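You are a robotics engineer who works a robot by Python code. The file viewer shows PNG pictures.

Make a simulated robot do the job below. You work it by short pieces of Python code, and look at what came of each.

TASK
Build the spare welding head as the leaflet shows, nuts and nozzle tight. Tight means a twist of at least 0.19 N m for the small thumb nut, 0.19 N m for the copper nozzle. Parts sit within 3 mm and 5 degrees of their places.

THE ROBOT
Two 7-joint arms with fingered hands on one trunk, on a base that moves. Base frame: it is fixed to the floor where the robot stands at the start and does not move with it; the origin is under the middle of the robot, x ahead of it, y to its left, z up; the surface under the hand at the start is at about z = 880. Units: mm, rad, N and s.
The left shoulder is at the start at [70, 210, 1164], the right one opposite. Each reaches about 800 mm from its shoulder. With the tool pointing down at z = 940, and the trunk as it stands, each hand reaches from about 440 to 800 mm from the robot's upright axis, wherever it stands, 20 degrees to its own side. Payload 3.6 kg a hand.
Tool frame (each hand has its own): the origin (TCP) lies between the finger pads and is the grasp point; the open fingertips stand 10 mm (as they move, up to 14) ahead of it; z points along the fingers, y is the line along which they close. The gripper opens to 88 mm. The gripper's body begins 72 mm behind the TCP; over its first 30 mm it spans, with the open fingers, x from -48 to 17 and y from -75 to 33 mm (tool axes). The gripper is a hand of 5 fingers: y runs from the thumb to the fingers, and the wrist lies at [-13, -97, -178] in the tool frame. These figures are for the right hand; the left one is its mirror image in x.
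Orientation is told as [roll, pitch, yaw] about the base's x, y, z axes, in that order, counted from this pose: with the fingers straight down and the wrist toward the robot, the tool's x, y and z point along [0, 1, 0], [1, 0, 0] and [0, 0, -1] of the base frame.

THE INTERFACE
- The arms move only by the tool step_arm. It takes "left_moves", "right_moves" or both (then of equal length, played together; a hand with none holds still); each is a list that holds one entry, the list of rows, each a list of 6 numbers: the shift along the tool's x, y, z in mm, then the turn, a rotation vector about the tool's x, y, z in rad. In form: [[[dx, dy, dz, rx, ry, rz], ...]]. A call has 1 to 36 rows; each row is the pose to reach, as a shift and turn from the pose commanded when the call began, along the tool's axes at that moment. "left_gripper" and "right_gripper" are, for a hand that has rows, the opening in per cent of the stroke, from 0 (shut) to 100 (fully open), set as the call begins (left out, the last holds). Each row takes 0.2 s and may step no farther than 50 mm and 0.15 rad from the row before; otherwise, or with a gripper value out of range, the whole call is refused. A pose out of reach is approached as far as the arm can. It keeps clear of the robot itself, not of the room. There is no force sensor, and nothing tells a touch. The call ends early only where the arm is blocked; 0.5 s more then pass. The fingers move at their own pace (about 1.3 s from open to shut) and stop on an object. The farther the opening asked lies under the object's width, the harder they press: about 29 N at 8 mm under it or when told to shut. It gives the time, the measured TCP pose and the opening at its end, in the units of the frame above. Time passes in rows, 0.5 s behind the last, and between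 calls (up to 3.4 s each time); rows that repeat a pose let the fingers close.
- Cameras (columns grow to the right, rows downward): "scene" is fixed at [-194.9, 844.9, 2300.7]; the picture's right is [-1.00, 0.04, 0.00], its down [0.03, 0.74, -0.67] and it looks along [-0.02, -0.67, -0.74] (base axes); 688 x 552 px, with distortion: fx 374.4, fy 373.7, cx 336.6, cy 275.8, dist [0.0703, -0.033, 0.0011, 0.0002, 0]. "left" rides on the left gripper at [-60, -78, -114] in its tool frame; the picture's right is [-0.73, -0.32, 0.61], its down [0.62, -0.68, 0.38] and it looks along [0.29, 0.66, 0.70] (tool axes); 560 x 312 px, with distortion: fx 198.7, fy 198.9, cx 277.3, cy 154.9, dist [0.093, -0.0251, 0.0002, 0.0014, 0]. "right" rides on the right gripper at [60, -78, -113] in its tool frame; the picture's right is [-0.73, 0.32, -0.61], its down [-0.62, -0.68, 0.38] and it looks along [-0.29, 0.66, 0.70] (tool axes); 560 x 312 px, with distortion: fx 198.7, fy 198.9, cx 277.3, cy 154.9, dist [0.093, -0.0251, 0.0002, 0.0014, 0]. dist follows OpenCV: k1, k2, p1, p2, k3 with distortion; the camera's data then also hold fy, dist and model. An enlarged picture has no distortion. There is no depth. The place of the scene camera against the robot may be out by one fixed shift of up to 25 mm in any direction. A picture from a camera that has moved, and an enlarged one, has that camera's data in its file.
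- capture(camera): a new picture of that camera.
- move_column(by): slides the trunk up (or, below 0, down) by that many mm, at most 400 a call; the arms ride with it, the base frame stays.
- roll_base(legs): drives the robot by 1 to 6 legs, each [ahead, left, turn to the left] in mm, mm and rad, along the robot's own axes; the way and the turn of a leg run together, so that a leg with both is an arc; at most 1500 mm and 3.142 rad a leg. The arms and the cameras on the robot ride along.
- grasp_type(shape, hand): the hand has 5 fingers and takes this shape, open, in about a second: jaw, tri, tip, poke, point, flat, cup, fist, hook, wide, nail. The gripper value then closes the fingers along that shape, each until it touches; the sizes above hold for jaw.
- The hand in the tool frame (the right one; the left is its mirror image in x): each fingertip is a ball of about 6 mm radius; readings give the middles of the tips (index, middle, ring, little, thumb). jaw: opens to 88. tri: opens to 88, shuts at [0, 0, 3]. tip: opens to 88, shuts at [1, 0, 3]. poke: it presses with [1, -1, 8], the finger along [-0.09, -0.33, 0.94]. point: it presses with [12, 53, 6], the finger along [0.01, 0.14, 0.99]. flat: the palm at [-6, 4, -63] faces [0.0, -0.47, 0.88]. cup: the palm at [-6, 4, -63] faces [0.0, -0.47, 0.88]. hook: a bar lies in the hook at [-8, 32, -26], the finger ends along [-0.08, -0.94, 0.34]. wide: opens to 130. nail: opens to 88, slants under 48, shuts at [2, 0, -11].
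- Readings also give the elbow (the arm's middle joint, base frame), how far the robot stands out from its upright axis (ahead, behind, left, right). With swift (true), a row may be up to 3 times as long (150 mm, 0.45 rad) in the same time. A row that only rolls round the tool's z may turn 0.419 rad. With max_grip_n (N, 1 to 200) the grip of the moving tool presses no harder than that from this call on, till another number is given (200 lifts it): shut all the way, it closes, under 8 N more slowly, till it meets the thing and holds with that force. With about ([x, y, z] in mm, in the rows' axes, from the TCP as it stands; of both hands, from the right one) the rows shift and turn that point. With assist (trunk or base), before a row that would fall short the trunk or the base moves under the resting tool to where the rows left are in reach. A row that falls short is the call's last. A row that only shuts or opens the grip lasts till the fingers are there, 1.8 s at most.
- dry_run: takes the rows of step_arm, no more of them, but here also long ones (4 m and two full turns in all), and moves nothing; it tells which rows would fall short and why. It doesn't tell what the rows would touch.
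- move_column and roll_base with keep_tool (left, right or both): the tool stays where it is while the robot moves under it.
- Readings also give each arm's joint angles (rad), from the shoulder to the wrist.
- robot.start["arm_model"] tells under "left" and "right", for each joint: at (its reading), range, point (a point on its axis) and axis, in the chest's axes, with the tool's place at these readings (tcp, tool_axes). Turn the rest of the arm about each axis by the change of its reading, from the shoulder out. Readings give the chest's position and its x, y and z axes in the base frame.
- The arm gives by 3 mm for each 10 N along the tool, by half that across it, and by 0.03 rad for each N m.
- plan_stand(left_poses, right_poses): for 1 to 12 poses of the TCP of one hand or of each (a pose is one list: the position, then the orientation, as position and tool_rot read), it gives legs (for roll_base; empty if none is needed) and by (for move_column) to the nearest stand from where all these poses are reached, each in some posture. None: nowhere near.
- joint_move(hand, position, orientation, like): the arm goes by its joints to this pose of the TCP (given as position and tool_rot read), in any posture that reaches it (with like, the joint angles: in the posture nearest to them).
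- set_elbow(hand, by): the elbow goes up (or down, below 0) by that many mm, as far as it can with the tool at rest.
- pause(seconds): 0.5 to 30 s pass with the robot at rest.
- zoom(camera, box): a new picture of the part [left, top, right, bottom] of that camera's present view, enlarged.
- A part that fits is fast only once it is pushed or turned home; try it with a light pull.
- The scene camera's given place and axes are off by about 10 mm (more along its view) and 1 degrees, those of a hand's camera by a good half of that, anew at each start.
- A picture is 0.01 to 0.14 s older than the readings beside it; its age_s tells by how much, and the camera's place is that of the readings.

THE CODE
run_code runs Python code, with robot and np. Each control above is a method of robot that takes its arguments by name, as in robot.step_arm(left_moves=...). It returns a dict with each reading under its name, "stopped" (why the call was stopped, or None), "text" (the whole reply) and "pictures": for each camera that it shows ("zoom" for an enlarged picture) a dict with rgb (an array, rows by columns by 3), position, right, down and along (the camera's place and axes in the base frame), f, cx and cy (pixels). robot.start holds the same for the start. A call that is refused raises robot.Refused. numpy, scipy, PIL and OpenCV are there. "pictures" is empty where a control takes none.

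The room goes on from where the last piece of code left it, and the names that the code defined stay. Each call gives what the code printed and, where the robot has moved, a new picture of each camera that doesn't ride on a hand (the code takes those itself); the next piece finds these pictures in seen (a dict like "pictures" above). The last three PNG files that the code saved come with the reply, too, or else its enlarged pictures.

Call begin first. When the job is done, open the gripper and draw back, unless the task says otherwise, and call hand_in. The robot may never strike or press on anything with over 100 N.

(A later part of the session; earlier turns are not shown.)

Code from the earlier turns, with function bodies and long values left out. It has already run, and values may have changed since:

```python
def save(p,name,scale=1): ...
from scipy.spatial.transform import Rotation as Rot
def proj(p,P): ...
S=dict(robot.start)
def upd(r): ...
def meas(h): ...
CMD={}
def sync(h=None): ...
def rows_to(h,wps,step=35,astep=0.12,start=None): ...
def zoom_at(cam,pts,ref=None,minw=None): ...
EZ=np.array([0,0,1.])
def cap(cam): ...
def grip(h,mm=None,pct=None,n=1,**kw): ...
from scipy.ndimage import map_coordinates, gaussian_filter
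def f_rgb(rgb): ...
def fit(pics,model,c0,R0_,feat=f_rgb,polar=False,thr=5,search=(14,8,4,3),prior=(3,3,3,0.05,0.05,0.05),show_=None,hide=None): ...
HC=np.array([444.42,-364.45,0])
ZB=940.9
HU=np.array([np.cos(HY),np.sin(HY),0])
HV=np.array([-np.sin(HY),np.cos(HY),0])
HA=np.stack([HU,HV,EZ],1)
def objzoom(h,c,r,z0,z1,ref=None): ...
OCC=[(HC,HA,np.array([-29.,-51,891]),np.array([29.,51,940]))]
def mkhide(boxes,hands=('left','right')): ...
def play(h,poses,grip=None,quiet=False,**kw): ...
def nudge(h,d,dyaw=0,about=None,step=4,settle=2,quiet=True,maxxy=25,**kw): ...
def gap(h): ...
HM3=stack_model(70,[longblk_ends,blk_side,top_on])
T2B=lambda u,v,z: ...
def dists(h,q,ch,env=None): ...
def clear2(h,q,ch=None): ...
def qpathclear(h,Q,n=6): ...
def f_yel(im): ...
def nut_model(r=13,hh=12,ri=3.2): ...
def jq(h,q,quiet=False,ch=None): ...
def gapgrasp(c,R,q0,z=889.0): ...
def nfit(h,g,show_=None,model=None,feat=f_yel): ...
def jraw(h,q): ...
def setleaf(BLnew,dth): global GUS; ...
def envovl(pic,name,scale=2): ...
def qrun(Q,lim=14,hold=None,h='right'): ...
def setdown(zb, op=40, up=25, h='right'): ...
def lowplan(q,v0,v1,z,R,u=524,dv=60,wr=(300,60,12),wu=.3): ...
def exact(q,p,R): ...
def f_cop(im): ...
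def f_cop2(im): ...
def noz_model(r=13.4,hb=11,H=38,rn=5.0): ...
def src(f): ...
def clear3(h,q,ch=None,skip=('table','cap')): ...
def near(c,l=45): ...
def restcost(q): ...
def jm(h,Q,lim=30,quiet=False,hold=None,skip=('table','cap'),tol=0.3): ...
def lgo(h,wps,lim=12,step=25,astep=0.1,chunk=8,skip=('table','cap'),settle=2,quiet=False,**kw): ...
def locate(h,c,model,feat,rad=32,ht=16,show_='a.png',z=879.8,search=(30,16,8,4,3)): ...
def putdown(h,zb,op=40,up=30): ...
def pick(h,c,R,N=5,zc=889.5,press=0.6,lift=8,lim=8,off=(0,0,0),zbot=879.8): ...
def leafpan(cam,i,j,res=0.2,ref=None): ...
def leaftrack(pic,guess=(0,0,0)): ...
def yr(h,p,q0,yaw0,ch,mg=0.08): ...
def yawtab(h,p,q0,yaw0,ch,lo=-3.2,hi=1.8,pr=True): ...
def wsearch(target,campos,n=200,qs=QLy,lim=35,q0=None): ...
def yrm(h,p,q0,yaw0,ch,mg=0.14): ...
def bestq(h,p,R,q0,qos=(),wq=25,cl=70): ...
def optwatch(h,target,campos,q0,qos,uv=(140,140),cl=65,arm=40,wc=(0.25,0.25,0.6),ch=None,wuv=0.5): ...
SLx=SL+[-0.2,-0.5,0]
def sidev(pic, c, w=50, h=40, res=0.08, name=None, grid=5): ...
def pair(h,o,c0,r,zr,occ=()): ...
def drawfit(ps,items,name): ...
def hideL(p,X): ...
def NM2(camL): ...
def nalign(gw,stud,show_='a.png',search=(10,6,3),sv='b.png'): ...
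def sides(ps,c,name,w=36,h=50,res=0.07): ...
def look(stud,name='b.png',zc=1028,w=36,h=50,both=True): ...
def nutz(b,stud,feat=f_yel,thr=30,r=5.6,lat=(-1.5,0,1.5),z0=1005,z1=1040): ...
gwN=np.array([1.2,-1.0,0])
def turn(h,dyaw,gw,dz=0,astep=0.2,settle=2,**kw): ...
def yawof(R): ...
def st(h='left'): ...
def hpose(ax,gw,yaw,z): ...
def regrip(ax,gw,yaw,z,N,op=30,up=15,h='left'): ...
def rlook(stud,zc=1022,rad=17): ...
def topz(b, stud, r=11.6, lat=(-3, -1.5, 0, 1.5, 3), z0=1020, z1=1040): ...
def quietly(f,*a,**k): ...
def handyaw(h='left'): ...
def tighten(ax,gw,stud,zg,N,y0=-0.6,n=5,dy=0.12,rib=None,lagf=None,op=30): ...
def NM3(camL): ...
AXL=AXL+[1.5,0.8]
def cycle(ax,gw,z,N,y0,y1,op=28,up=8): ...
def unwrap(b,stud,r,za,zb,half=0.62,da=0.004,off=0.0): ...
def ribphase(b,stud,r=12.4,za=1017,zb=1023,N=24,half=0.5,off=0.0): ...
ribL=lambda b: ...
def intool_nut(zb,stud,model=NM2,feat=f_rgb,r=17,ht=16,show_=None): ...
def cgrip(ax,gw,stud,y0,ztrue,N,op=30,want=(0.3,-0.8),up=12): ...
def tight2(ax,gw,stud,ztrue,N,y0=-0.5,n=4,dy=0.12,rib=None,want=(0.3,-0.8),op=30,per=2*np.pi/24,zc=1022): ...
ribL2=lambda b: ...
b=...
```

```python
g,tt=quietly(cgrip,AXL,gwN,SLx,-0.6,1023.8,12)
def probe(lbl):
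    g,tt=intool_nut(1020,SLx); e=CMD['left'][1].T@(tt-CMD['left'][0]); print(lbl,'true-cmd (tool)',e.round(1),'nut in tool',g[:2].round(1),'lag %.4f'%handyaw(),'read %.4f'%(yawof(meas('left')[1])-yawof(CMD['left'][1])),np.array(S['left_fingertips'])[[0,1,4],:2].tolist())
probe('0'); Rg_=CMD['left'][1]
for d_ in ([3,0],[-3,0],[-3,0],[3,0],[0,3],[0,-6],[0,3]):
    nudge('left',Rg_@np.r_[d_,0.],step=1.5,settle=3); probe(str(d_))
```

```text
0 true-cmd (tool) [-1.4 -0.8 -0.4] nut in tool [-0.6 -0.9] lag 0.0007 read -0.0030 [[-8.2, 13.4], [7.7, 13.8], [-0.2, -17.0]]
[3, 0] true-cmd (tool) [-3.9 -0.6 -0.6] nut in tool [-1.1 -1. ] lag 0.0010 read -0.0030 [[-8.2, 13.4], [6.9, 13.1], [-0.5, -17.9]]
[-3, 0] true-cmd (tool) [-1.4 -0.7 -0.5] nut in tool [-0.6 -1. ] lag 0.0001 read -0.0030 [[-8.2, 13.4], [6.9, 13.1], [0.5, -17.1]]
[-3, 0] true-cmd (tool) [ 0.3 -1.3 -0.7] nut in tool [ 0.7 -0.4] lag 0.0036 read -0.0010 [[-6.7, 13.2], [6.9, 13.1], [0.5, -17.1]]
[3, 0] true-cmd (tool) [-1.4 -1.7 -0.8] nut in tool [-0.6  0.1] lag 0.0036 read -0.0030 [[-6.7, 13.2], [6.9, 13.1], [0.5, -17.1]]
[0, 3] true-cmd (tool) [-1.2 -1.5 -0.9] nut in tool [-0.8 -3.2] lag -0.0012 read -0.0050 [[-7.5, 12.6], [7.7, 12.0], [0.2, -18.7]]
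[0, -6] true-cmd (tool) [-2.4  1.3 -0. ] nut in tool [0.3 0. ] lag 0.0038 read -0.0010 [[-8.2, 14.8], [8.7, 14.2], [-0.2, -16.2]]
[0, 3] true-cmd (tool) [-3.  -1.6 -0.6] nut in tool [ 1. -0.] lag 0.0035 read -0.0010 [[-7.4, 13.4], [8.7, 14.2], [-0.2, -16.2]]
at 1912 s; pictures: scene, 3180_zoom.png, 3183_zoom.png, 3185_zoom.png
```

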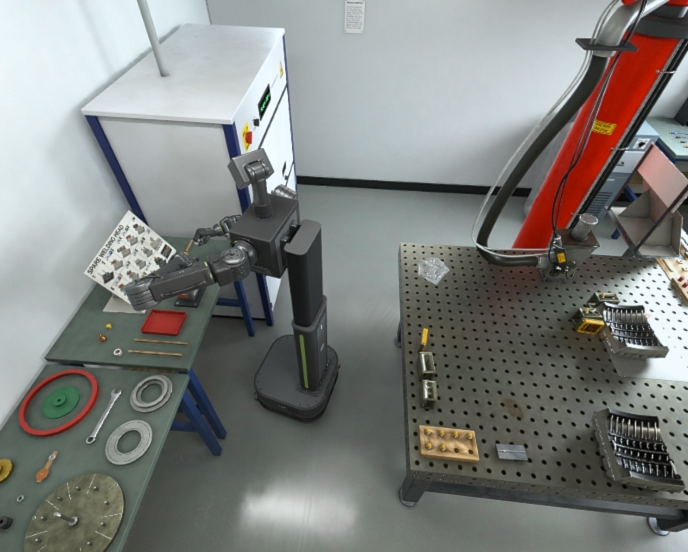

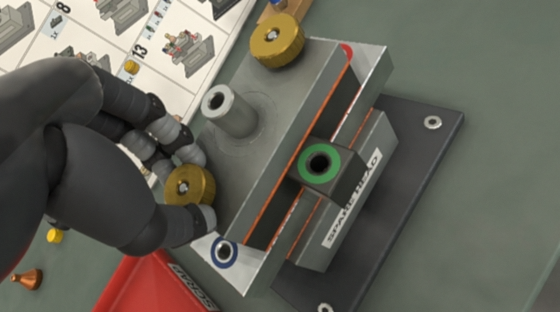

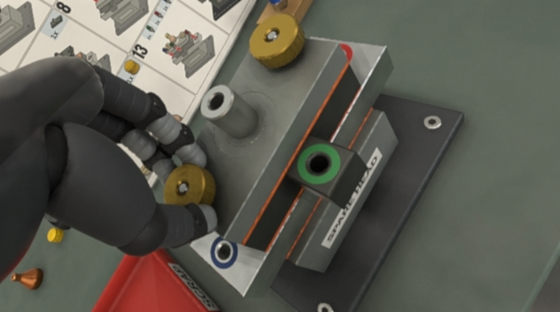

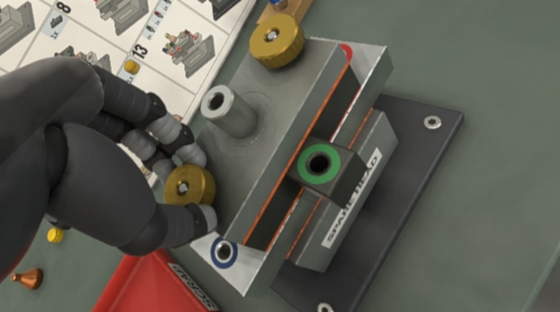

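```python
def baseline(ax,gw,y0,z,n,dy=0.12,op=34,reps=2):
    out=[]
    for k in range(reps):
        grip('left',op,n=2,max_grip_n=200); p,R=CMD['left']; ya=yawof(R); m=max(1,int(np.ceil(abs(y0-ya)/0.14)))
        ps=rows_to('left',[(np.r_[p[:2],z+12],R)],8,0.1)+[hpose(ax,gw,ya+(y0-ya)*i/m,z+12) for i in range(1,m+1)]; ps+=[ps[-1]]*2+[hpose(ax,gw,y0,z+12*k_) for k_ in (0.6,0.25,0,0,0)]
        play('left',ps,quiet=True); L_=[handyaw()]; Rd=[yawof(meas('left')[1])-yawof(CMD['left'][1])]; xo=[]
        for i in range(n):
            turn('left',-dy,gw,settle=2); L_.append(handyaw()); Rd.append(yawof(meas('left')[1])-yawof(CMD['left'][1])); xo.append((CMD['left'][1].T@(meas('left')[0]-CMD['left'][0]))[0])
        out.append((np.round(L_,4),np.round(Rd,4),np.round(xo,1)))
    return out
for o in quietly(baseline,AXL,gwN,-0.5,1031,4): print(*o)
for o in quietly(baseline,AXL,gwN,0.0,1031,6): print(*o)
save(cap('right'),'a.png')
```

```text
[0.004 0.009 0.003 0.002 0.002] [-0.001  0.002 -0.002 -0.001 -0.001] [-2.5 -1.  -2.3 -2.2]
[0.004 0.009 0.004 0.004 0.002] [-0.001  0.003 -0.002  0.    -0.001] [-1.4 -2.1 -3.2 -2. ]
[-0.005  0.002 -0.003  0.004  0.     0.008  0.003] [-0.004  0.001 -0.006  0.001 -0.003  0.    -0.003] [ 0.2 -1.2 -1.1 -1.8 -1.  -2. ]
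[-0.002 -0.001  0.005  0.     0.003  0.     0.003] [-0.002 -0.001  0.001 -0.005 -0.002 -0.005 -0.001] [-1.6 -1.8 -2.1 -2.7 -2.7 -1.9]
at 1944 s; pictures: scene, a.png
```

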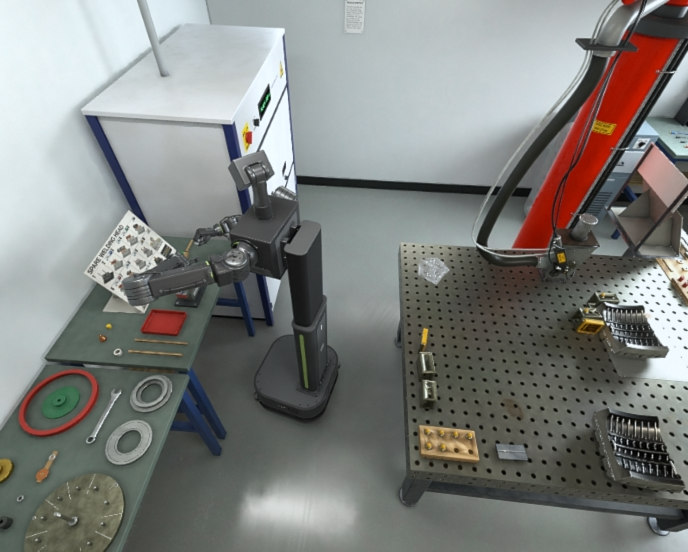

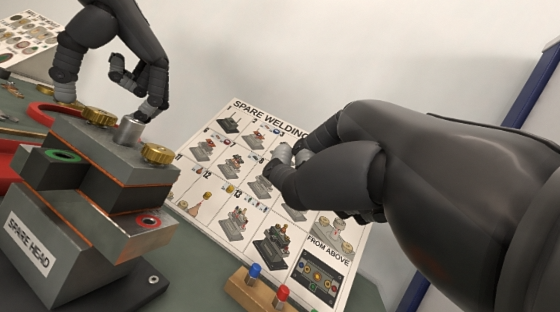

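```python
def tight3(ax,gw,stud,ztrue,N,y0=-0.2,n=6,dy=0.12,rib=None,want=(0.3,-0.8),op=30,per=2*np.pi/24,zc=1022,keep=True,name=None):
    g,tt=quietly(cgrip,ax,gw,stud,y0,ztrue,N,op,want); b=rlook(stud,zc); ph=rib(b); rows=[]; g0=gap('left'); bs=[b]
    print('N',N,'start nut in tool',g[:2].round(1),'z %.1f'%tt[2],'gap',g0,'lag %.4f'%handyaw()); tot=0
    for i in range(n):
        turn('left',-dy,np.array(want),settle=2); b=rlook(stud,zc); bs.append(b); p2=rib(b); d=((ph-p2)+0.05)%per-0.05; ph=p2; tot+=d
        g,tt=intool_nut(1020,stud); F=np.array(S['left_fingertips'])[[0,1,4],:2]
        print('   adv %.3f lag %.4f'%(d,handyaw()),'nut',g[:2].round(1),'z %.1f'%tt[2],'gap',gap('left'),F.tolist())
        if gap('left')<g0-6: break
        if keep and i<n-1:
            ex=np.clip((g[0]-want[0])*0.7,-1.5,1.5); p,R=CMD['left']
            if abs(ex)>0.4: nudge('left',R@np.array([ex,0,0]),step=2,settle=0)
    if name: sides([bs[0],bs[len(bs)//2],bs[-1]],np.r_[stud[:2],zc],name,36,36)
    print('  total %.2f'%tot); return tot
ribL3=lambda b:ribphase(b,SLx,half=0.36,off=-0.02)
tight3(AXL,gwN,SLx,1023.5,25,y0=-0.25,rib=ribL3,name='a.png')
tight3(AXL,gwN,SLx,1023.5,25,y0=-0.25,rib=ribL3,name='b.png')
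```

```text
N 25 start nut in tool [ 0.7 -0.1] z 1025.3 gap 29.4 lag 0.0014
   adv 0.003 lag 0.0082 nut [-1.3 -2.2] z 1022.2 gap 28.4 [[-6.8, 13.1], [5.7, 10.8], [-2.5, -16.5]]
   adv -0.002 lag 0.0070 nut [-1.6  0.8] z 1025.5 gap 26.6 [[-9.0, 12.4], [9.8, 10.3], [-2.8, -15.2]]
   adv -0.001 lag 0.0096 nut [-1.3  1. ] z 1024.4 gap 27.0 [[-9.0, 12.4], [10.1, 10.3], [-2.8, -15.6]]
   adv 0.003 lag 0.0060 nut [ 0.2 -1. ] z 1024.3 gap 28.6 [[-4.8, 13.2], [10.0, 11.7], [-2.9, -16.2]]
   adv 0.175 lag 0.0058 nut [8.  0.8] z 1023.4 gap 23.6 [[-6.8, 2.9], [6.1, 13.7], [3.2, -15.3]]
   adv 0.051 lag -0.0064 nut [ 1.  -8.9] z 1025.2 gap -2.6 [[-1.2, 6.2], [6.5, 6.4], [-9.4, 8.9]]
  total 0.23
N 25 start nut in tool [-0.1 -0.8] z 1022.6 gap 28.5 lag -0.0019
   adv -0.015 lag 0.0009 nut [ 0.  -2.2] z 1025.0 gap 29.5 [[-4.9, 12.2], [4.4, 13.0], [-1.2, -16.9]]
   adv 0.005 lag 0.0022 nut [-0.9 -1.5] z 1025.5 gap 27.8 [[-7.1, 11.7], [6.4, 12.1], [-2.0, -15.9]]
   adv 0.027 lag 0.0038 nut [ 1.  -0.4] z 1023.1 gap 29.1 [[-7.1, 11.7], [8.8, 12.7], [-2.1, -16.9]]
   adv 0.009 lag 0.0037 nut [ 1.7 -0.8] z 1023.3 gap 28.1 [[-7.2, 10.8], [8.8, 12.7], [-1.5, -16.4]]
   adv 0.055 lag -0.0042 nut [ 5.7 -0.3] z 1023.3 gap 23.7 [[-8.7, 7.8], [14.4, 13.0], [-1.4, -13.3]]
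   adv 0.151 lag 0.0027 nut [4.9 0.4] z 1025.0 gap 24.6 [[-8.6, 7.3], [4.0, 15.2], [-1.0, -13.4]]
  total 0.23
at 1976 s; pictures: scene, a.png, b.png
```

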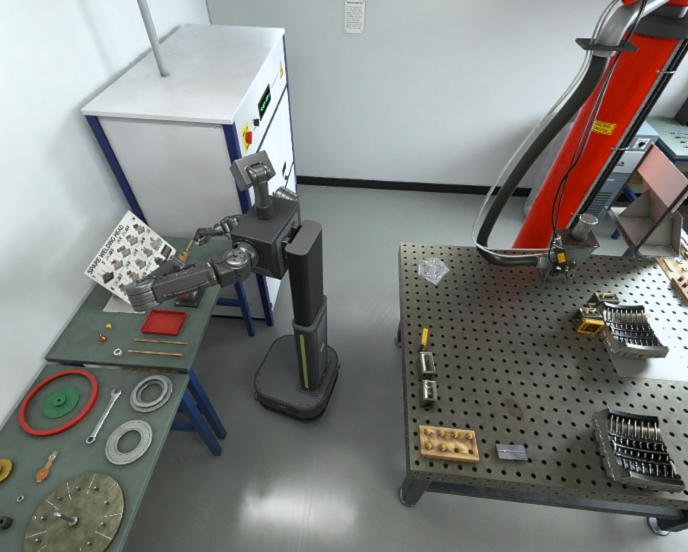

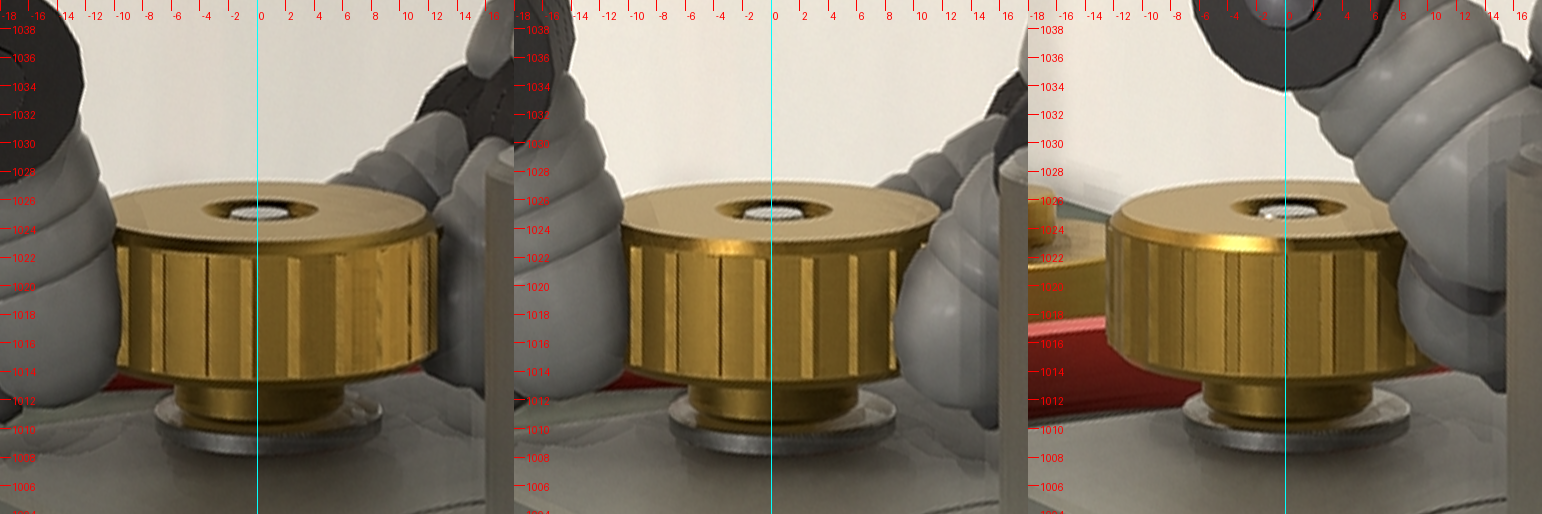

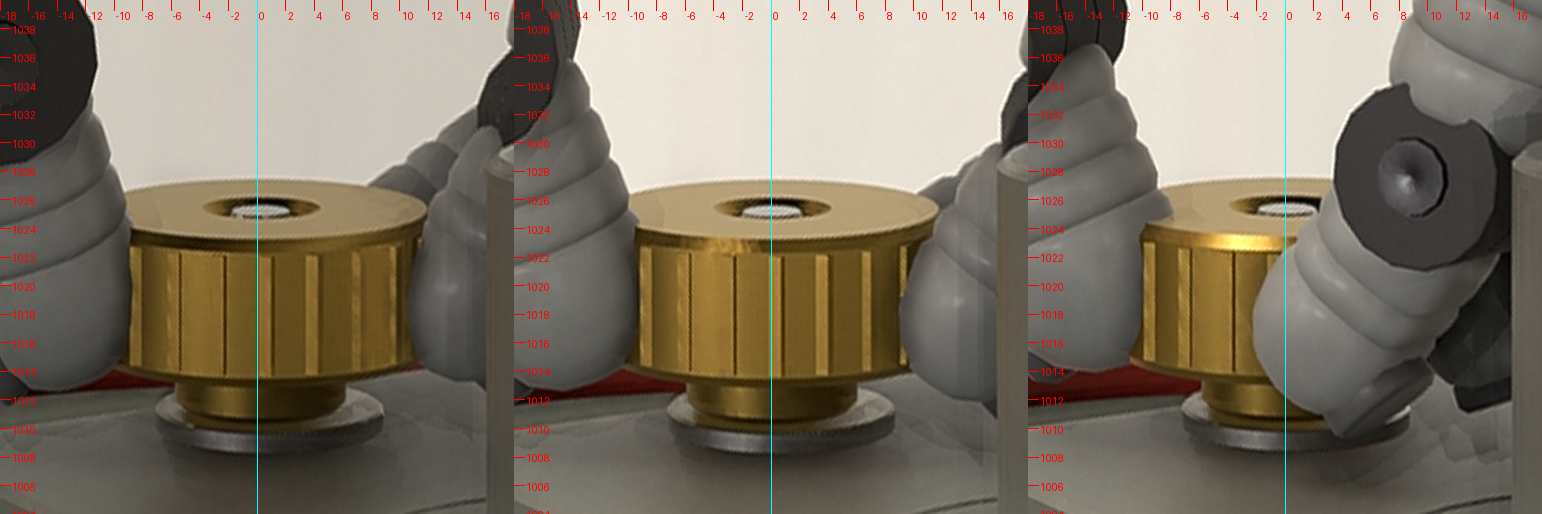

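```python
def nut_in_tool(stud,zb=1012.2,model=NM2,feat=f_rgb,r=17,ht=16,show_=None,search=(20,10,5,3)):
    z_=objzoom('left',np.r_[stud[:2],zb],r,zb,zb+ht); tt,Rt=z_['tcp']
    c,_,info=fit([z_],model,np.r_[stud[:2],zb],np.eye(3),feat,False,4,search=search,prior=(4,4,0.01,1e-4,1e-4,1e-4),show_=show_,hide=mkhide([],('left',)))
    return Rt.T@(c-tt),tt,info
def goto_grip(ax,gw,y0,z,op=30,up=10):
    grip('left',op,n=2,max_grip_n=200); p,R=CMD['left']; ya=yawof(R)
    ps=rows_to('left',[(np.r_[p[:2],max(z,p[2])+up],R)],8,0.1) if abs(y0-ya)>0.6 or p[2]>z+1 else []; zz=z+(up if ps else 0); n=max(1,int(np.ceil(abs(y0-ya)/0.14)))
    ps+=[hpose(ax,gw,ya+(y0-ya)*i/n,zz) for i in range(1,n+1)]; ps+=[ps[-1]]*2
    if zz>z: ps+=[hpose(ax,gw,y0,z+up*k) for k in (0.6,0.25,0,0,0)]
    r=play('left',ps,quiet=True); assert not r['stopped']
def twist(ax,stud,zmeas,N=200,y0=-0.45,ang=0.42,want=(0.0,-0.8),op=31,nrow=2,finder=None,hold=1):
    goto_grip(ax,np.array(want),y0,zmeas+ZOFF,op)
    for i in range(2):
        g,tt,info=(finder or nut_in_tool)(stud); e=CMD['left'][1]@np.r_[g[:2]-want,0]
        if np.linalg.norm(e[:2])<0.7: break
        e=e*min(1,3/np.linalg.norm(e)); nudge('left',e*0.9,step=2,settle=2)
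    grip('left',pct=0,n=3,max_grip_n=N); g0=gap('left'); z0=meas('left')[0][2]
    p,R=CMD['left']; ps=[(p,R@Rot.from_rotvec([0,0,ang*i/nrow]).as_matrix()) for i in range(1,nrow+1)]
    r=upd(robot.step_arm(left_moves=[[[0,0,0,0,0,float(ang*min(i,nrow)/nrow)] for i in range(1,nrow+1+hold)]])); assert not r['stopped']; CMD['left']=ps[-1]
    F=np.array(S['left_fingertips'])[[0,1,4],:2]; lag=yawof(meas('left')[1])-yawof(CMD['left'][1]); g1=gap('left')
    grip('left',op,n=2,max_grip_n=200); lag0=yawof(meas('left')[1])-yawof(CMD['left'][1])
    return 'g %s z %.1f gap %.1f>%.1f lag %.4f (open %.4f) F %s'%(g[:2].round(1),z0,g0,g1,lag,lag0,F.tolist())
ZOFF=1.0
print(CMD['left'][1]@Rot.from_rotvec([0,0,0.1]).as_matrix() is None, yawof(CMD['left'][1]@Rot.from_rotvec([0,0,0.1]).as_matrix())-yawof(CMD['left'][1]))
def ribstate(stud,ax,**k):
    b=rlook(stud); return ribphase(b,stud,**k),topz(b,stud),b
quietly(goto_grip,AXL,np.array([0,-0.8]),-0.45,1025.8,31); print(nut_in_tool(SLx,show_='a.png'))
ph,tz,b=ribstate(SLx,AXL); print('rib %.3f top %.2f'%(ph,tz))
for k in range(4):
    msg=quietly(twist,AXL,SLx,1024.6); quietly(goto_grip,AXL,np.array([0,-0.8]),-0.45,1025.6,31); p2,tz,b=ribstate(SLx,AXL); d=((ph-p2)+0.05)%0.2618-0.05; ph=p2
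    print('adv %.3f top %.2f'%(d,tz),msg)
sides((b,),np.r_[SLx[:2],1022],'b.png',44,40)
```

```text
False -0.09999999999999987
(array([-1.631, -0.421, 13.296]), array([ 449.3, -321.7, 1025.5]), [(81, 43)])
rib 0.061 top 1025.36
adv 0.005 top 1025.36 g [0.1 1.3] z 1025.2 gap 28.6>27.5 lag -0.0060 (open -0.0060) F [[-7.2, 10.6], [5.1, 14.2], [-5.2, -15.1]]
adv 0.015 top 1025.40 g [0.4 2.3] z 1025.6 gap 29.3>28.2 lag 0.0010 (open 0.0010) F [[-5.2, 13.1], [5.8, 11.5], [-6.7, -15.9]]
adv -0.027 top 1025.36 g [-0.3  1.2] z 1025.0 gap 25.5>25.2 lag -0.0040 (open -0.0030) F [[-8.3, 8.1], [9.1, 9.4], [-5.3, -16.5]]
adv -0.007 top 1025.40 g [-0.7 -0.2] z 1026.1 gap 28.7>26.2 lag -0.0030 (open -0.0030) F [[-9.1, 10.9], [9.4, 9.8], [-5.0, -15.9]]
at 2017 s; pictures: scene, a.png, b.png
```

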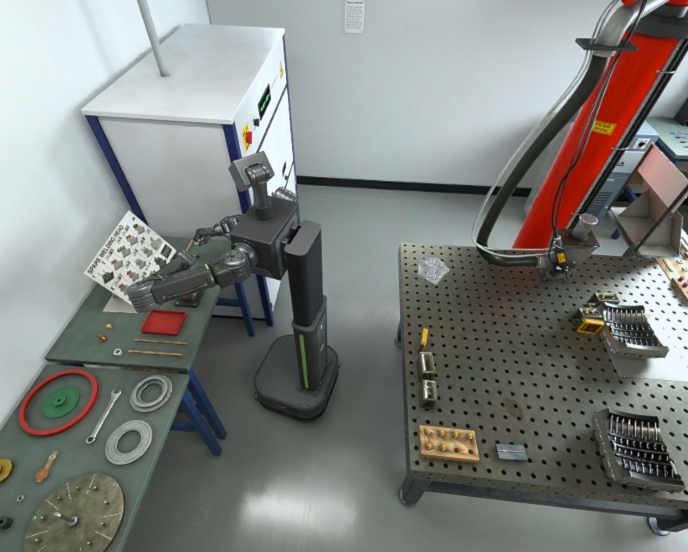

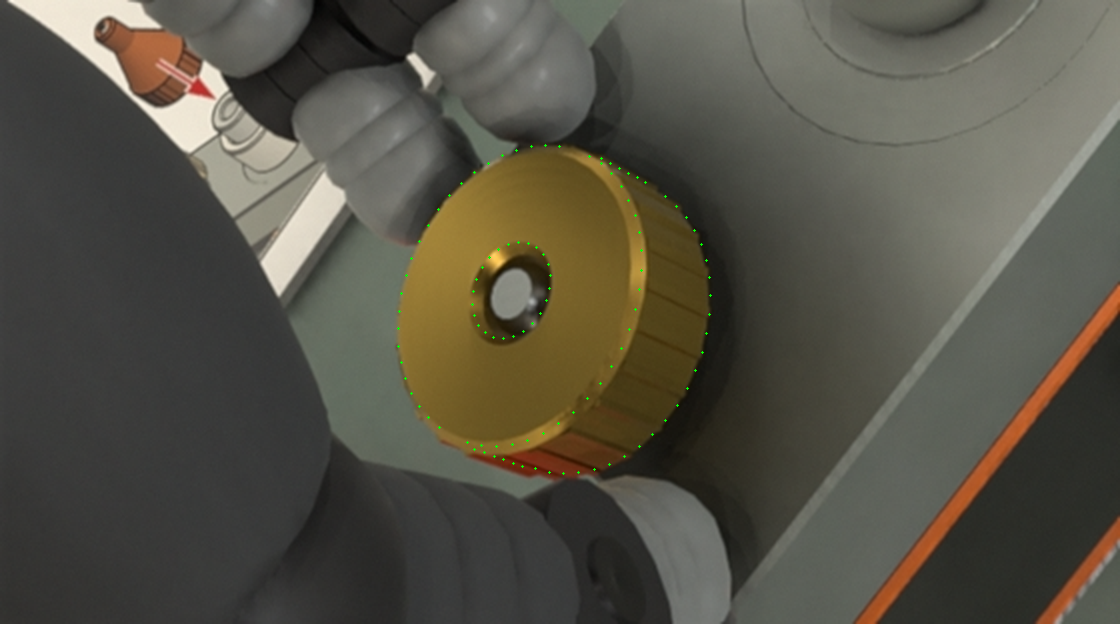

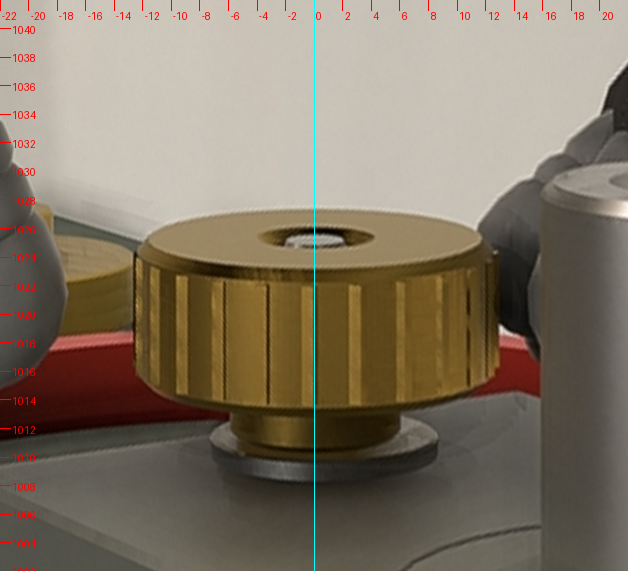

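```python
def headpose(ro_ref=None):
    ro=cap('left'); B=zoom_at('left',[HC+HU*a+HV*b+EZ*c for a in(-46,30) for b in(-78,78) for c in(930,1010)],ro); return B
def springback(B1,B2):
    # pose of the head in each camera frame -> motion of the hand between the two
    out=[]
    for B in (B1,B2):
        c,R,info=fit([B],HM3,HC+[0,0,ZB],HA,search=(10,6,3,2,2),prior=(5,5,5,0.03,0.03,0.03),hide=mkhide(OCC,('left',))); tt,Rt=B['tcp']
        Q=HA@R.T; out.append((HC+[0,0,ZB]+Q@(tt-c),Q@Rt))
    (p1,R1),(p2,R2)=out; return R2.T@(p1-p2),Rot.from_matrix(R1@R2.T).as_rotvec()
def twistm(ax,stud,zmeas,N=200,y0=-0.45,ang=0.42,want=(0.0,-0.8),op=31,nrow=2,finder=None):
    goto_grip(ax,np.array(want),y0,zmeas+ZOFF,op)
    for i in range(2):
        g,tt,info=(finder or nut_in_tool)(stud); e=CMD['left'][1]@np.r_[g[:2]-want,0]
        if np.linalg.norm(e[:2])<0.7: break
        e=e*min(1,3/np.linalg.norm(e)); nudge('left',e*0.8,step=2,settle=2)
    grip('left',pct=0,n=3,max_grip_n=N); g0=gap('left'); z0=meas('left')[0][2]; F0=np.array(S['left_fingertips'])[[0,1,4],:2]
    p,R=CMD['left']; r=upd(robot.step_arm(left_moves=[[[0,0,0,0,0,float(ang*min(i,nrow)/nrow)] for i in range(1,nrow+3)]])); assert not r['stopped']; CMD['left']=(p,R@Rot.from_rotvec([0,0,ang]).as_matrix())
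    F=np.array(S['left_fingertips'])[[0,1,4],:2]; g1=gap('left'); B1=headpose()
    grip('left',op,n=3,max_grip_n=200); B2=headpose(); d,rv=springback(B1,B2)
    return 'z %.1f gap %.1f>%.1f shift %s rot %s => %.2f Nm F %s'%(z0,g0,g1,d.round(1),rv.round(4),rv[2]/0.03,F.tolist())
for k in range(4):
    print(quietly(twistm,AXL,SLx,1024.6,ang=(0.42,0.42,0.55,0.0)[k]))
quietly(goto_grip,AXL,np.array([0,-0.8]),-0.45,1025.6,31); p2,tz,b=ribstate(SLx,AXL); print('rib %.3f top %.2f'%(p2,tz)); sides((b,),np.r_[SLx[:2],1022],'b.png',44,40)
```

```text
z 1025.3 gap 19.6>-1.4 shift [ 0.6 14.   0.2] rot [ 0.045 -0.011  0.007] => 0.23 Nm F [[-7.9, 2.1], [10.4, -15.4], [-13.8, -5.3]]
Traceback (most recent call last):
  File "code326", line 22, in <module>
    print(quietly(twistm,AXL,SLx,1024.6,ang=(0.42,0.42,0.55,0.0)[k]))
          ~~~~~~~^^^^^^^^^^^^^^^^^^^^^^^^^^^^^^^^^^^^^^^^^^^^^^^^^^^
  File "code305", line 3, in quietly
    with contextlib.redirect_stdout(io.StringIO()): return f(*a,**k)
                                                           ~^^^^^^^^
  File "code326", line 11, in twistm
    goto_grip(ax,np.array(want),y0,zmeas+ZOFF,op)
    ~~~~~~~~~^^^^^^^^^^^^^^^^^^^^^^^^^^^^^^^^^^^^
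  File "code325", line 10, in goto_grip
    r=play('left',ps,quiet=True); assert not r['stopped']
                                         ^^^^^^^^^^^^^^^^
AssertionError
at 2029 s; pictures: scene, 3482_zoom.png, 3487_zoom.png, 3490_zoom.png
```

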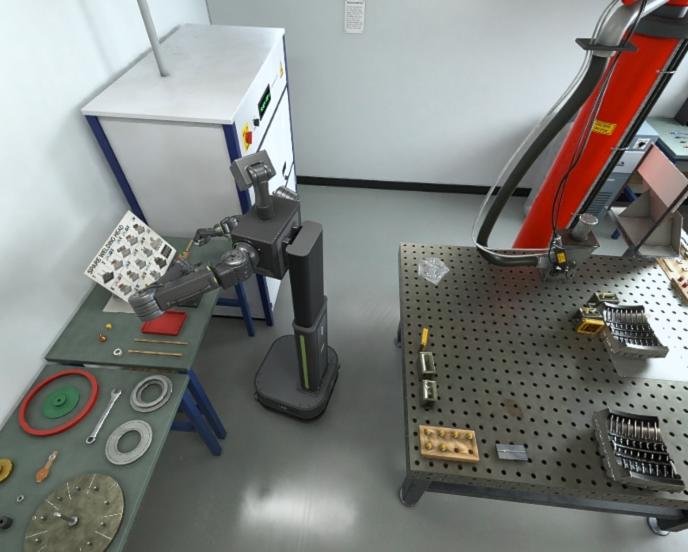

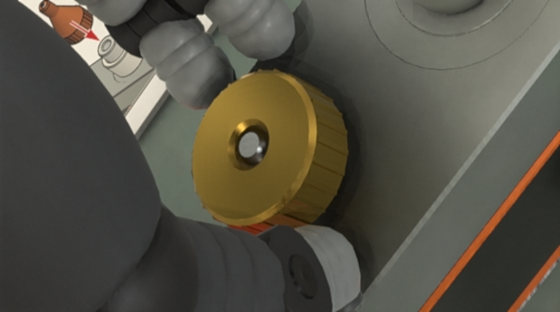

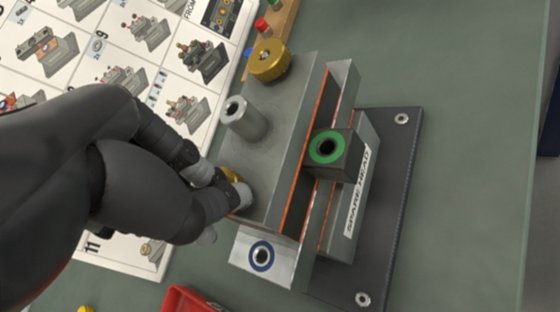

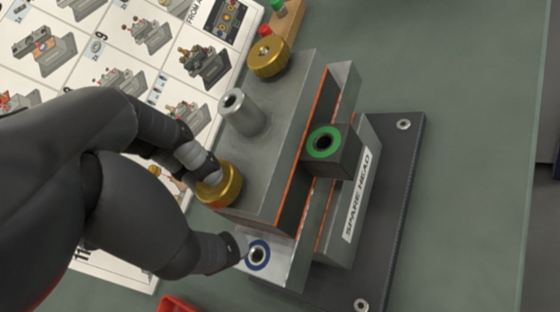

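```python
print({k:S[k] for k in S if k.startswith('left')}); print(S.get('stopped'), CMD['left'][0], yawof(CMD['left'][1]))
ro=cap('right'); z1_=objzoom('right',(SLx+HC)/2,50,990,1060,ro); save(z1_,'a.png',2)
z2_=objzoom('left',SLx,40,1000,1030); save(z2_,'b.png',2)
```

```text
{'left_position': [437.8, -303.1, 1023.8], 'left_tool_rot': [-0.024, -0.025, -0.652], 'left_opening': 28.3, 'left_shape': 'tri', 'left_fingertips': [[-8.7, 20.2, 3.5], [7.3, 21.4, 4.3], [20.0, -6.5, -46.4], [30.2, -6.6, -51.8], [-0.4, -19.8, 1.7]], 'left_joint angles': [1.525, 0.953, -2.025, 2.248, 0.518, -0.976, 1.433], 'left_elbow': [388.9, 36.9, 1312.8], "left joints allow a turn about the tool's z of": [0.698, -1.92]}
stopped in row 4 (left hand): the arm was blocked; the commanded pose is now the measured one [ 437.8 -303.1 1023.8] -0.6520000000000001
at 2029 s; pictures: a.png, b.png
```

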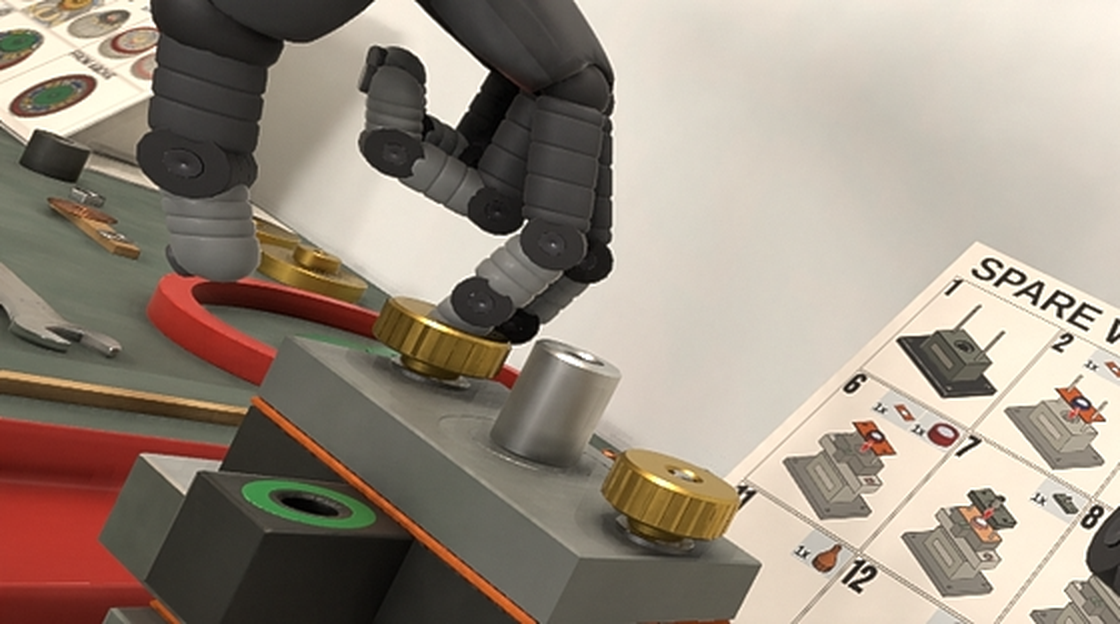

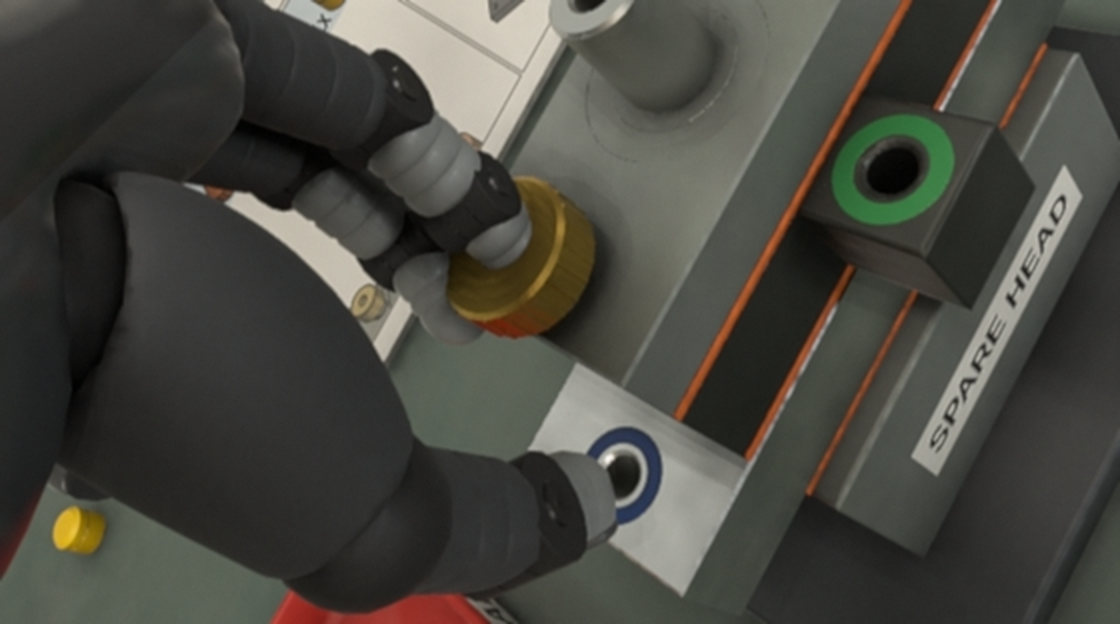

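```python
sync('left'); p0_=CMD['left'][0].copy()
for i in range(6):
    r=nudge('left',[0,0,2.5],step=1.5,settle=1); t_,R_=meas('left'); tip=t_+R_@np.array(S['left_fingertips'][0])
    print(r['stopped'],'lift',(CMD['left'][0]-p0_).round(1),'err',(t_-CMD['left'][0]).round(1),'index tip',tip.round(1),S['left_fingertips'][0])
    if r['stopped'] or abs((t_-CMD['left'][0])[2])>6: break
z1_=objzoom('right',(SLx+HC)/2,50,990,1060); save(z1_,'a.png',2)
```

```text
None lift [0.  0.  2.5] err [ 0.2 -0.1 -2. ] index tip [ 448.7 -322.5 1021.3] [-8.7, 20.2, 3.5]
None lift [0. 0. 5.] err [-0.8 -1.  -3.1] index tip [ 446.6 -322.4 1021.8] [-8.6, 18.7, 4.3]
None lift [0.  0.  7.5] err [-0.8 -0.9 -5.5] index tip [ 447.9 -322.4 1021.9] [-7.9, 19.8, 4.3]
None lift [ 0.  0. 10.] err [-0.9 -0.8 -7.8] index tip [ 446.6 -323.  1022.5] [-9.2, 19.3, 3.8]
at 2033 s; pictures: scene, a.png
```

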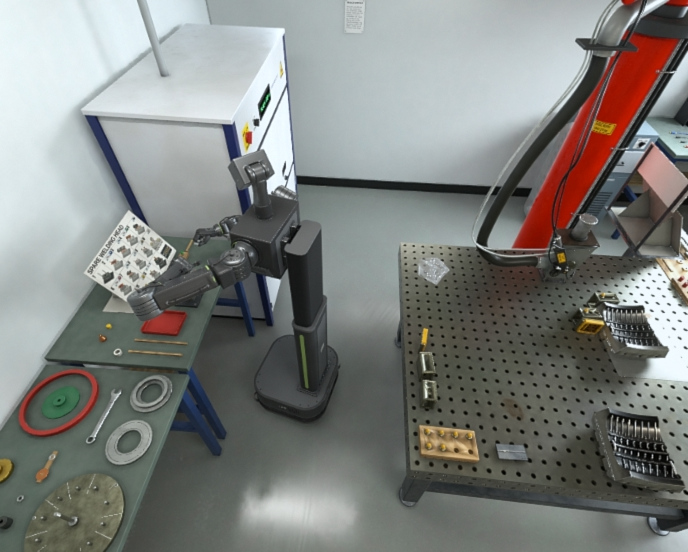

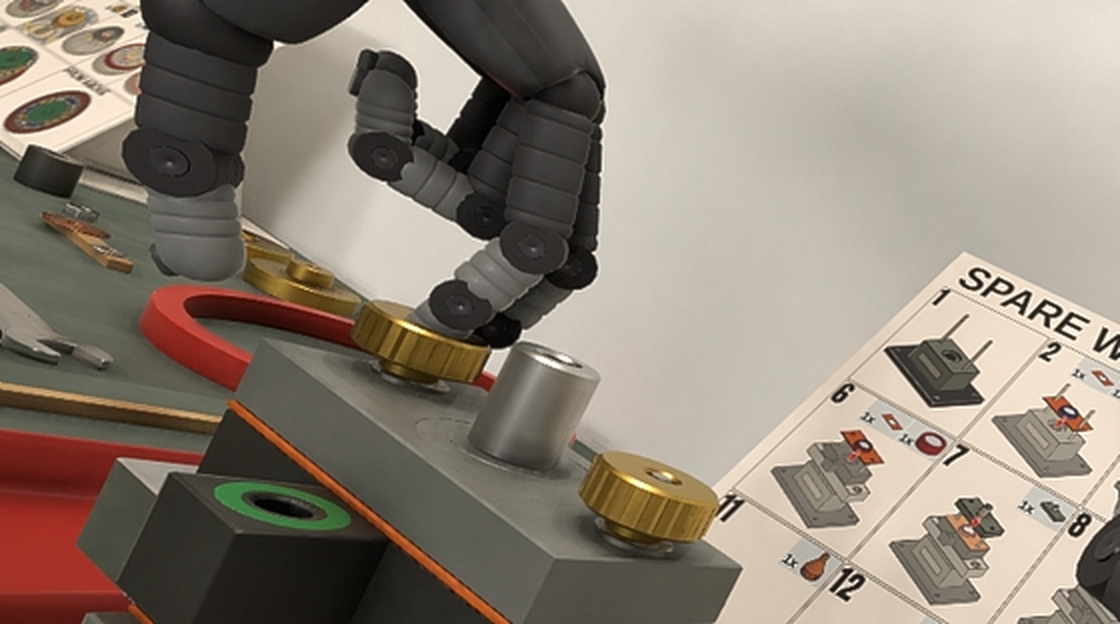

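```python
def tipstate():
    t_,R_=meas('left'); tip=t_+R_@np.array(S['left_fingertips'][0]); e=t_-CMD['left'][0]; print('t',S['t'],'err',e.round(1),'index tip',tip.round(1),S['left_fingertips'][0]); return e
for i in range(5):
    upd(robot.pause(seconds=3)); e=tipstate()
    if e[2]>-2: break
z1_=objzoom('right',SLx,26,1005,1045); save(z1_,'a.png',2)
```

```text
t 2036.3 err [-0.8 -1.  -7.8] index tip [ 447.3 -322.  1022.1] [-7.8, 19.0, 4.2]
t 2039.3 err [-0.6 -1.2 -7.8] index tip [ 447.5 -322.2 1022.1] [-7.8, 19.0, 4.2]
t 2042.3 err [-0.6 -1.1 -7.8] index tip [ 447.5 -322.  1022.1] [-7.8, 19.0, 4.2]
t 2045.3 err [-0.6 -1.1 -7.8] index tip [ 447.5 -322.  1022.1] [-7.8, 19.0, 4.2]
t 2048.3 err [-0.7 -1.1 -7.8] index tip [ 447.4 -322.  1022.1] [-7.8, 19.0, 4.2]
at 2048 s; pictures: scene, a.png
```

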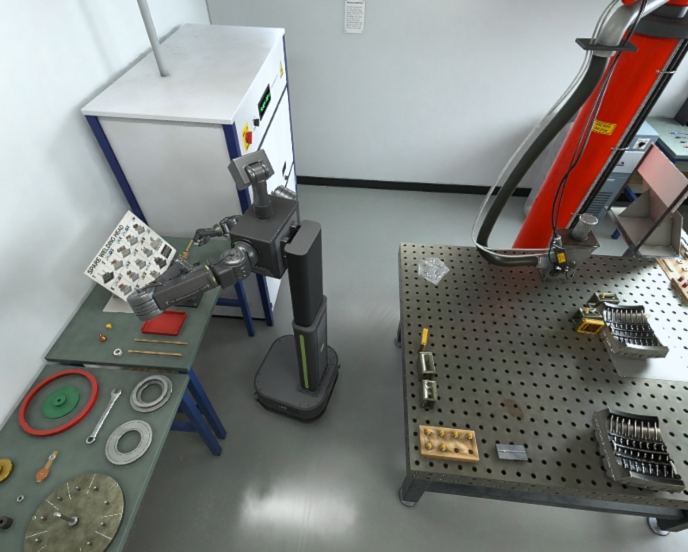

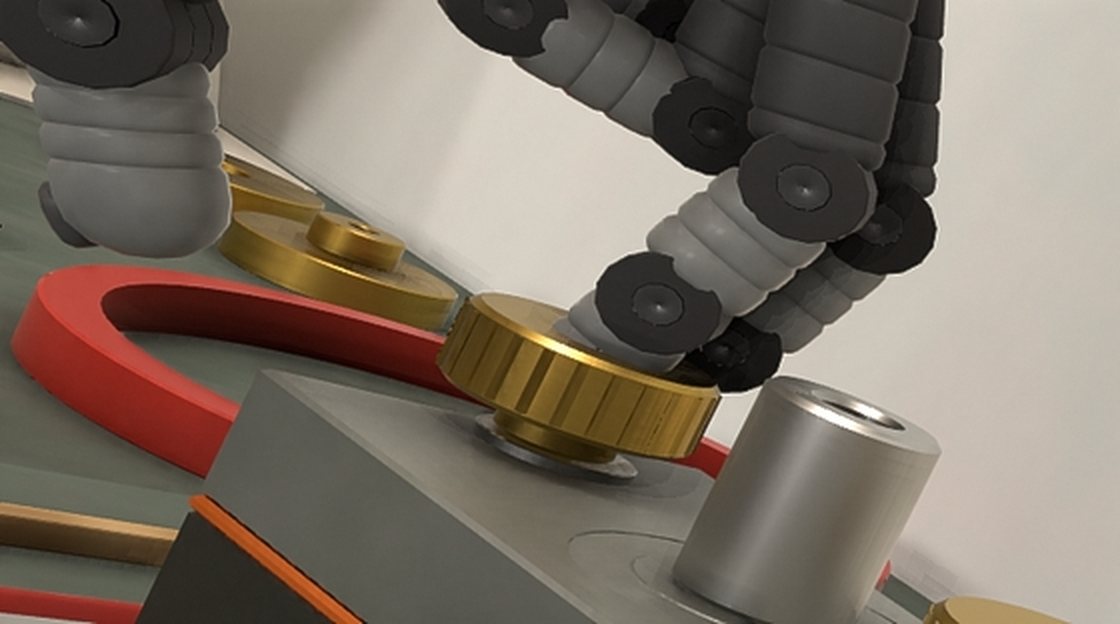

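```python
gtip=np.array([-8.0,19.3,0])
for i in range(4):
    try: turn('left',-0.14,gtip,settle=1)
    except RuntimeError as ex_: print('stopped'); break
    e=tipstate()
    if e[2]>-2.5: break
z1_=objzoom('right',SLx,26,1005,1045); save(z1_,'a.png',2)
```

```text
t 2049.2 err [-0.8 -1.3 -9.1] index tip [ 447.4 -322.1 1020.8] [-7.8, 19.0, 4.2]
t 2050.2 err [ 0.   0.1 -8.3] index tip [ 448.3 -321.6 1021.4] [-8.3, 19.7, 4.4]
t 2051.0 err [-0.6  0.1 -9.8] index tip [ 447.6 -321.7 1020. ] [-8.3, 19.7, 4.4]
t 2052.1 err [ 0.6  0.7 -8.4] index tip [ 448.6 -321.  1021.2] [-8.3, 19.7, 4.4]
at 2052 s; pictures: scene, a.png
```

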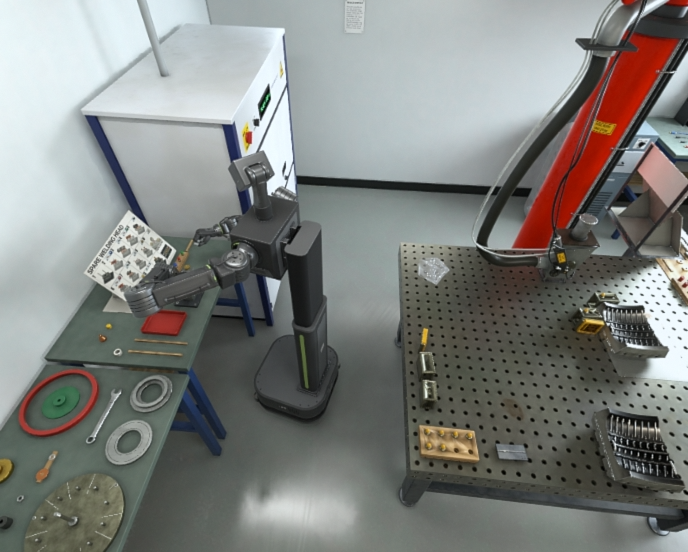

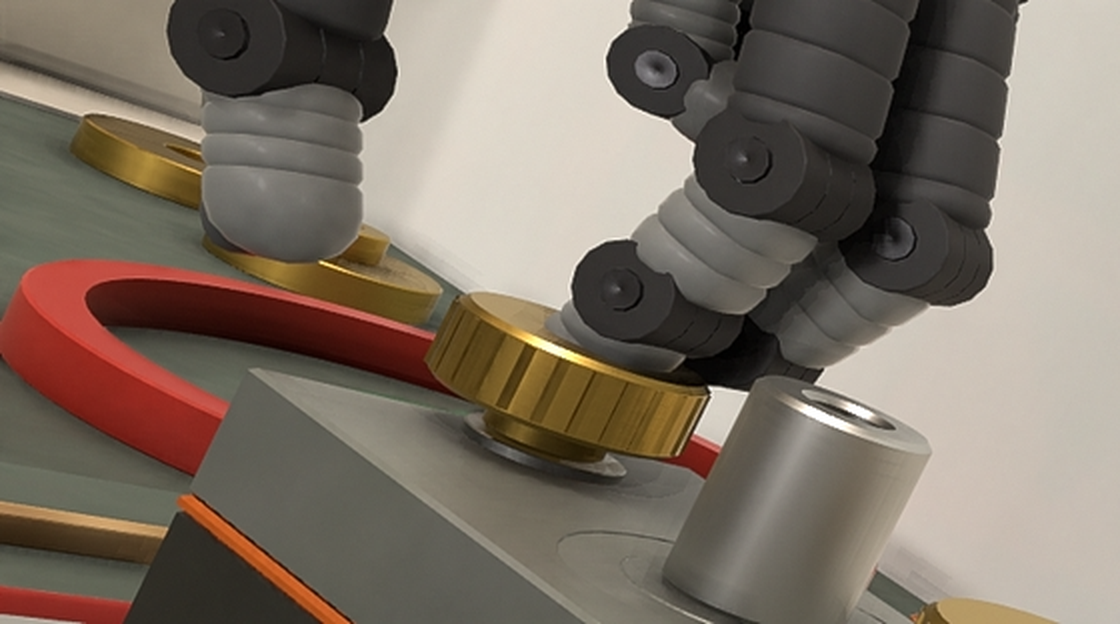

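```python
def rock(ax,angs,gt=np.array([-8.0,19.3,4.0])):
    p,R=CMD['left']; P0=p+R@gt; ps=[]
    # the tip is held below the commanded place, so rock about where it really is
    P0=P0+[0,0,(meas('left')[0]-p)[2]]*np.array([0,0,0])
    for a_ in angs:
        Rn=R@Rot.from_rotvec(np.array(ax,float)*a_).as_matrix(); ps.append((P0-Rn@gt,Rn))
    return play('left',ps,quiet=True)
r=nudge('left',[0,0,4],step=1.5,settle=1); e=tipstate()
if not r['stopped'] and e[2]<-2.5:
    for k in range(3):
        r=rock([1,0,0],[0.06,0.12,0.06,0,-0.06,-0.12,-0.06,0,0]); e=tipstate()
        if r['stopped'] or e[2]>-2.5: break
        r=rock([0,1,0],[0.06,0.12,0.06,0,-0.06,-0.12,-0.06,0,0]); e=tipstate()
        if r['stopped'] or e[2]>-2.5: break
z1_=objzoom('right',SLx,26,1005,1045); save(z1_,'a.png',2)
```

```text
t 2053.6 err [  0.9  -0.8 -10.4] index tip [ 449.1 -323.7 1022.2] [-8.6, 21.0, 5.0]
t 2056.1 err [  2.2   1.6 -11.1] index tip [ 450.2 -322.7 1022.4] [-9.4, 22.1, 4.1]
t 2058.3 err [  0.8   2.2 -10. ] index tip [ 449.2 -322.4 1022.4] [-9.0, 22.6, 5.2]
t 2060.8 err [ 1.3  2.1 -9.7] index tip [ 448.6 -322.  1024.4] [-9.9, 21.7, 3.6]
t 2063.1 err [ 2.4 -0.1 -8.7] index tip [ 448.9 -322.7 1025.2] [-10.1, 20.1, 3.8]
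t 2065.6 err [ 3.3 -3.  -4.4] index tip [ 449.5 -324.  1030.6] [-9.9, 18.4, 2.9]
t 2067.9 err [ 5.  -4.3 -0.9] index tip [ 452.8 -323.6 1033.8] [-7.7, 17.4, 3.2]
at 2068 s; pictures: scene, a.png
```

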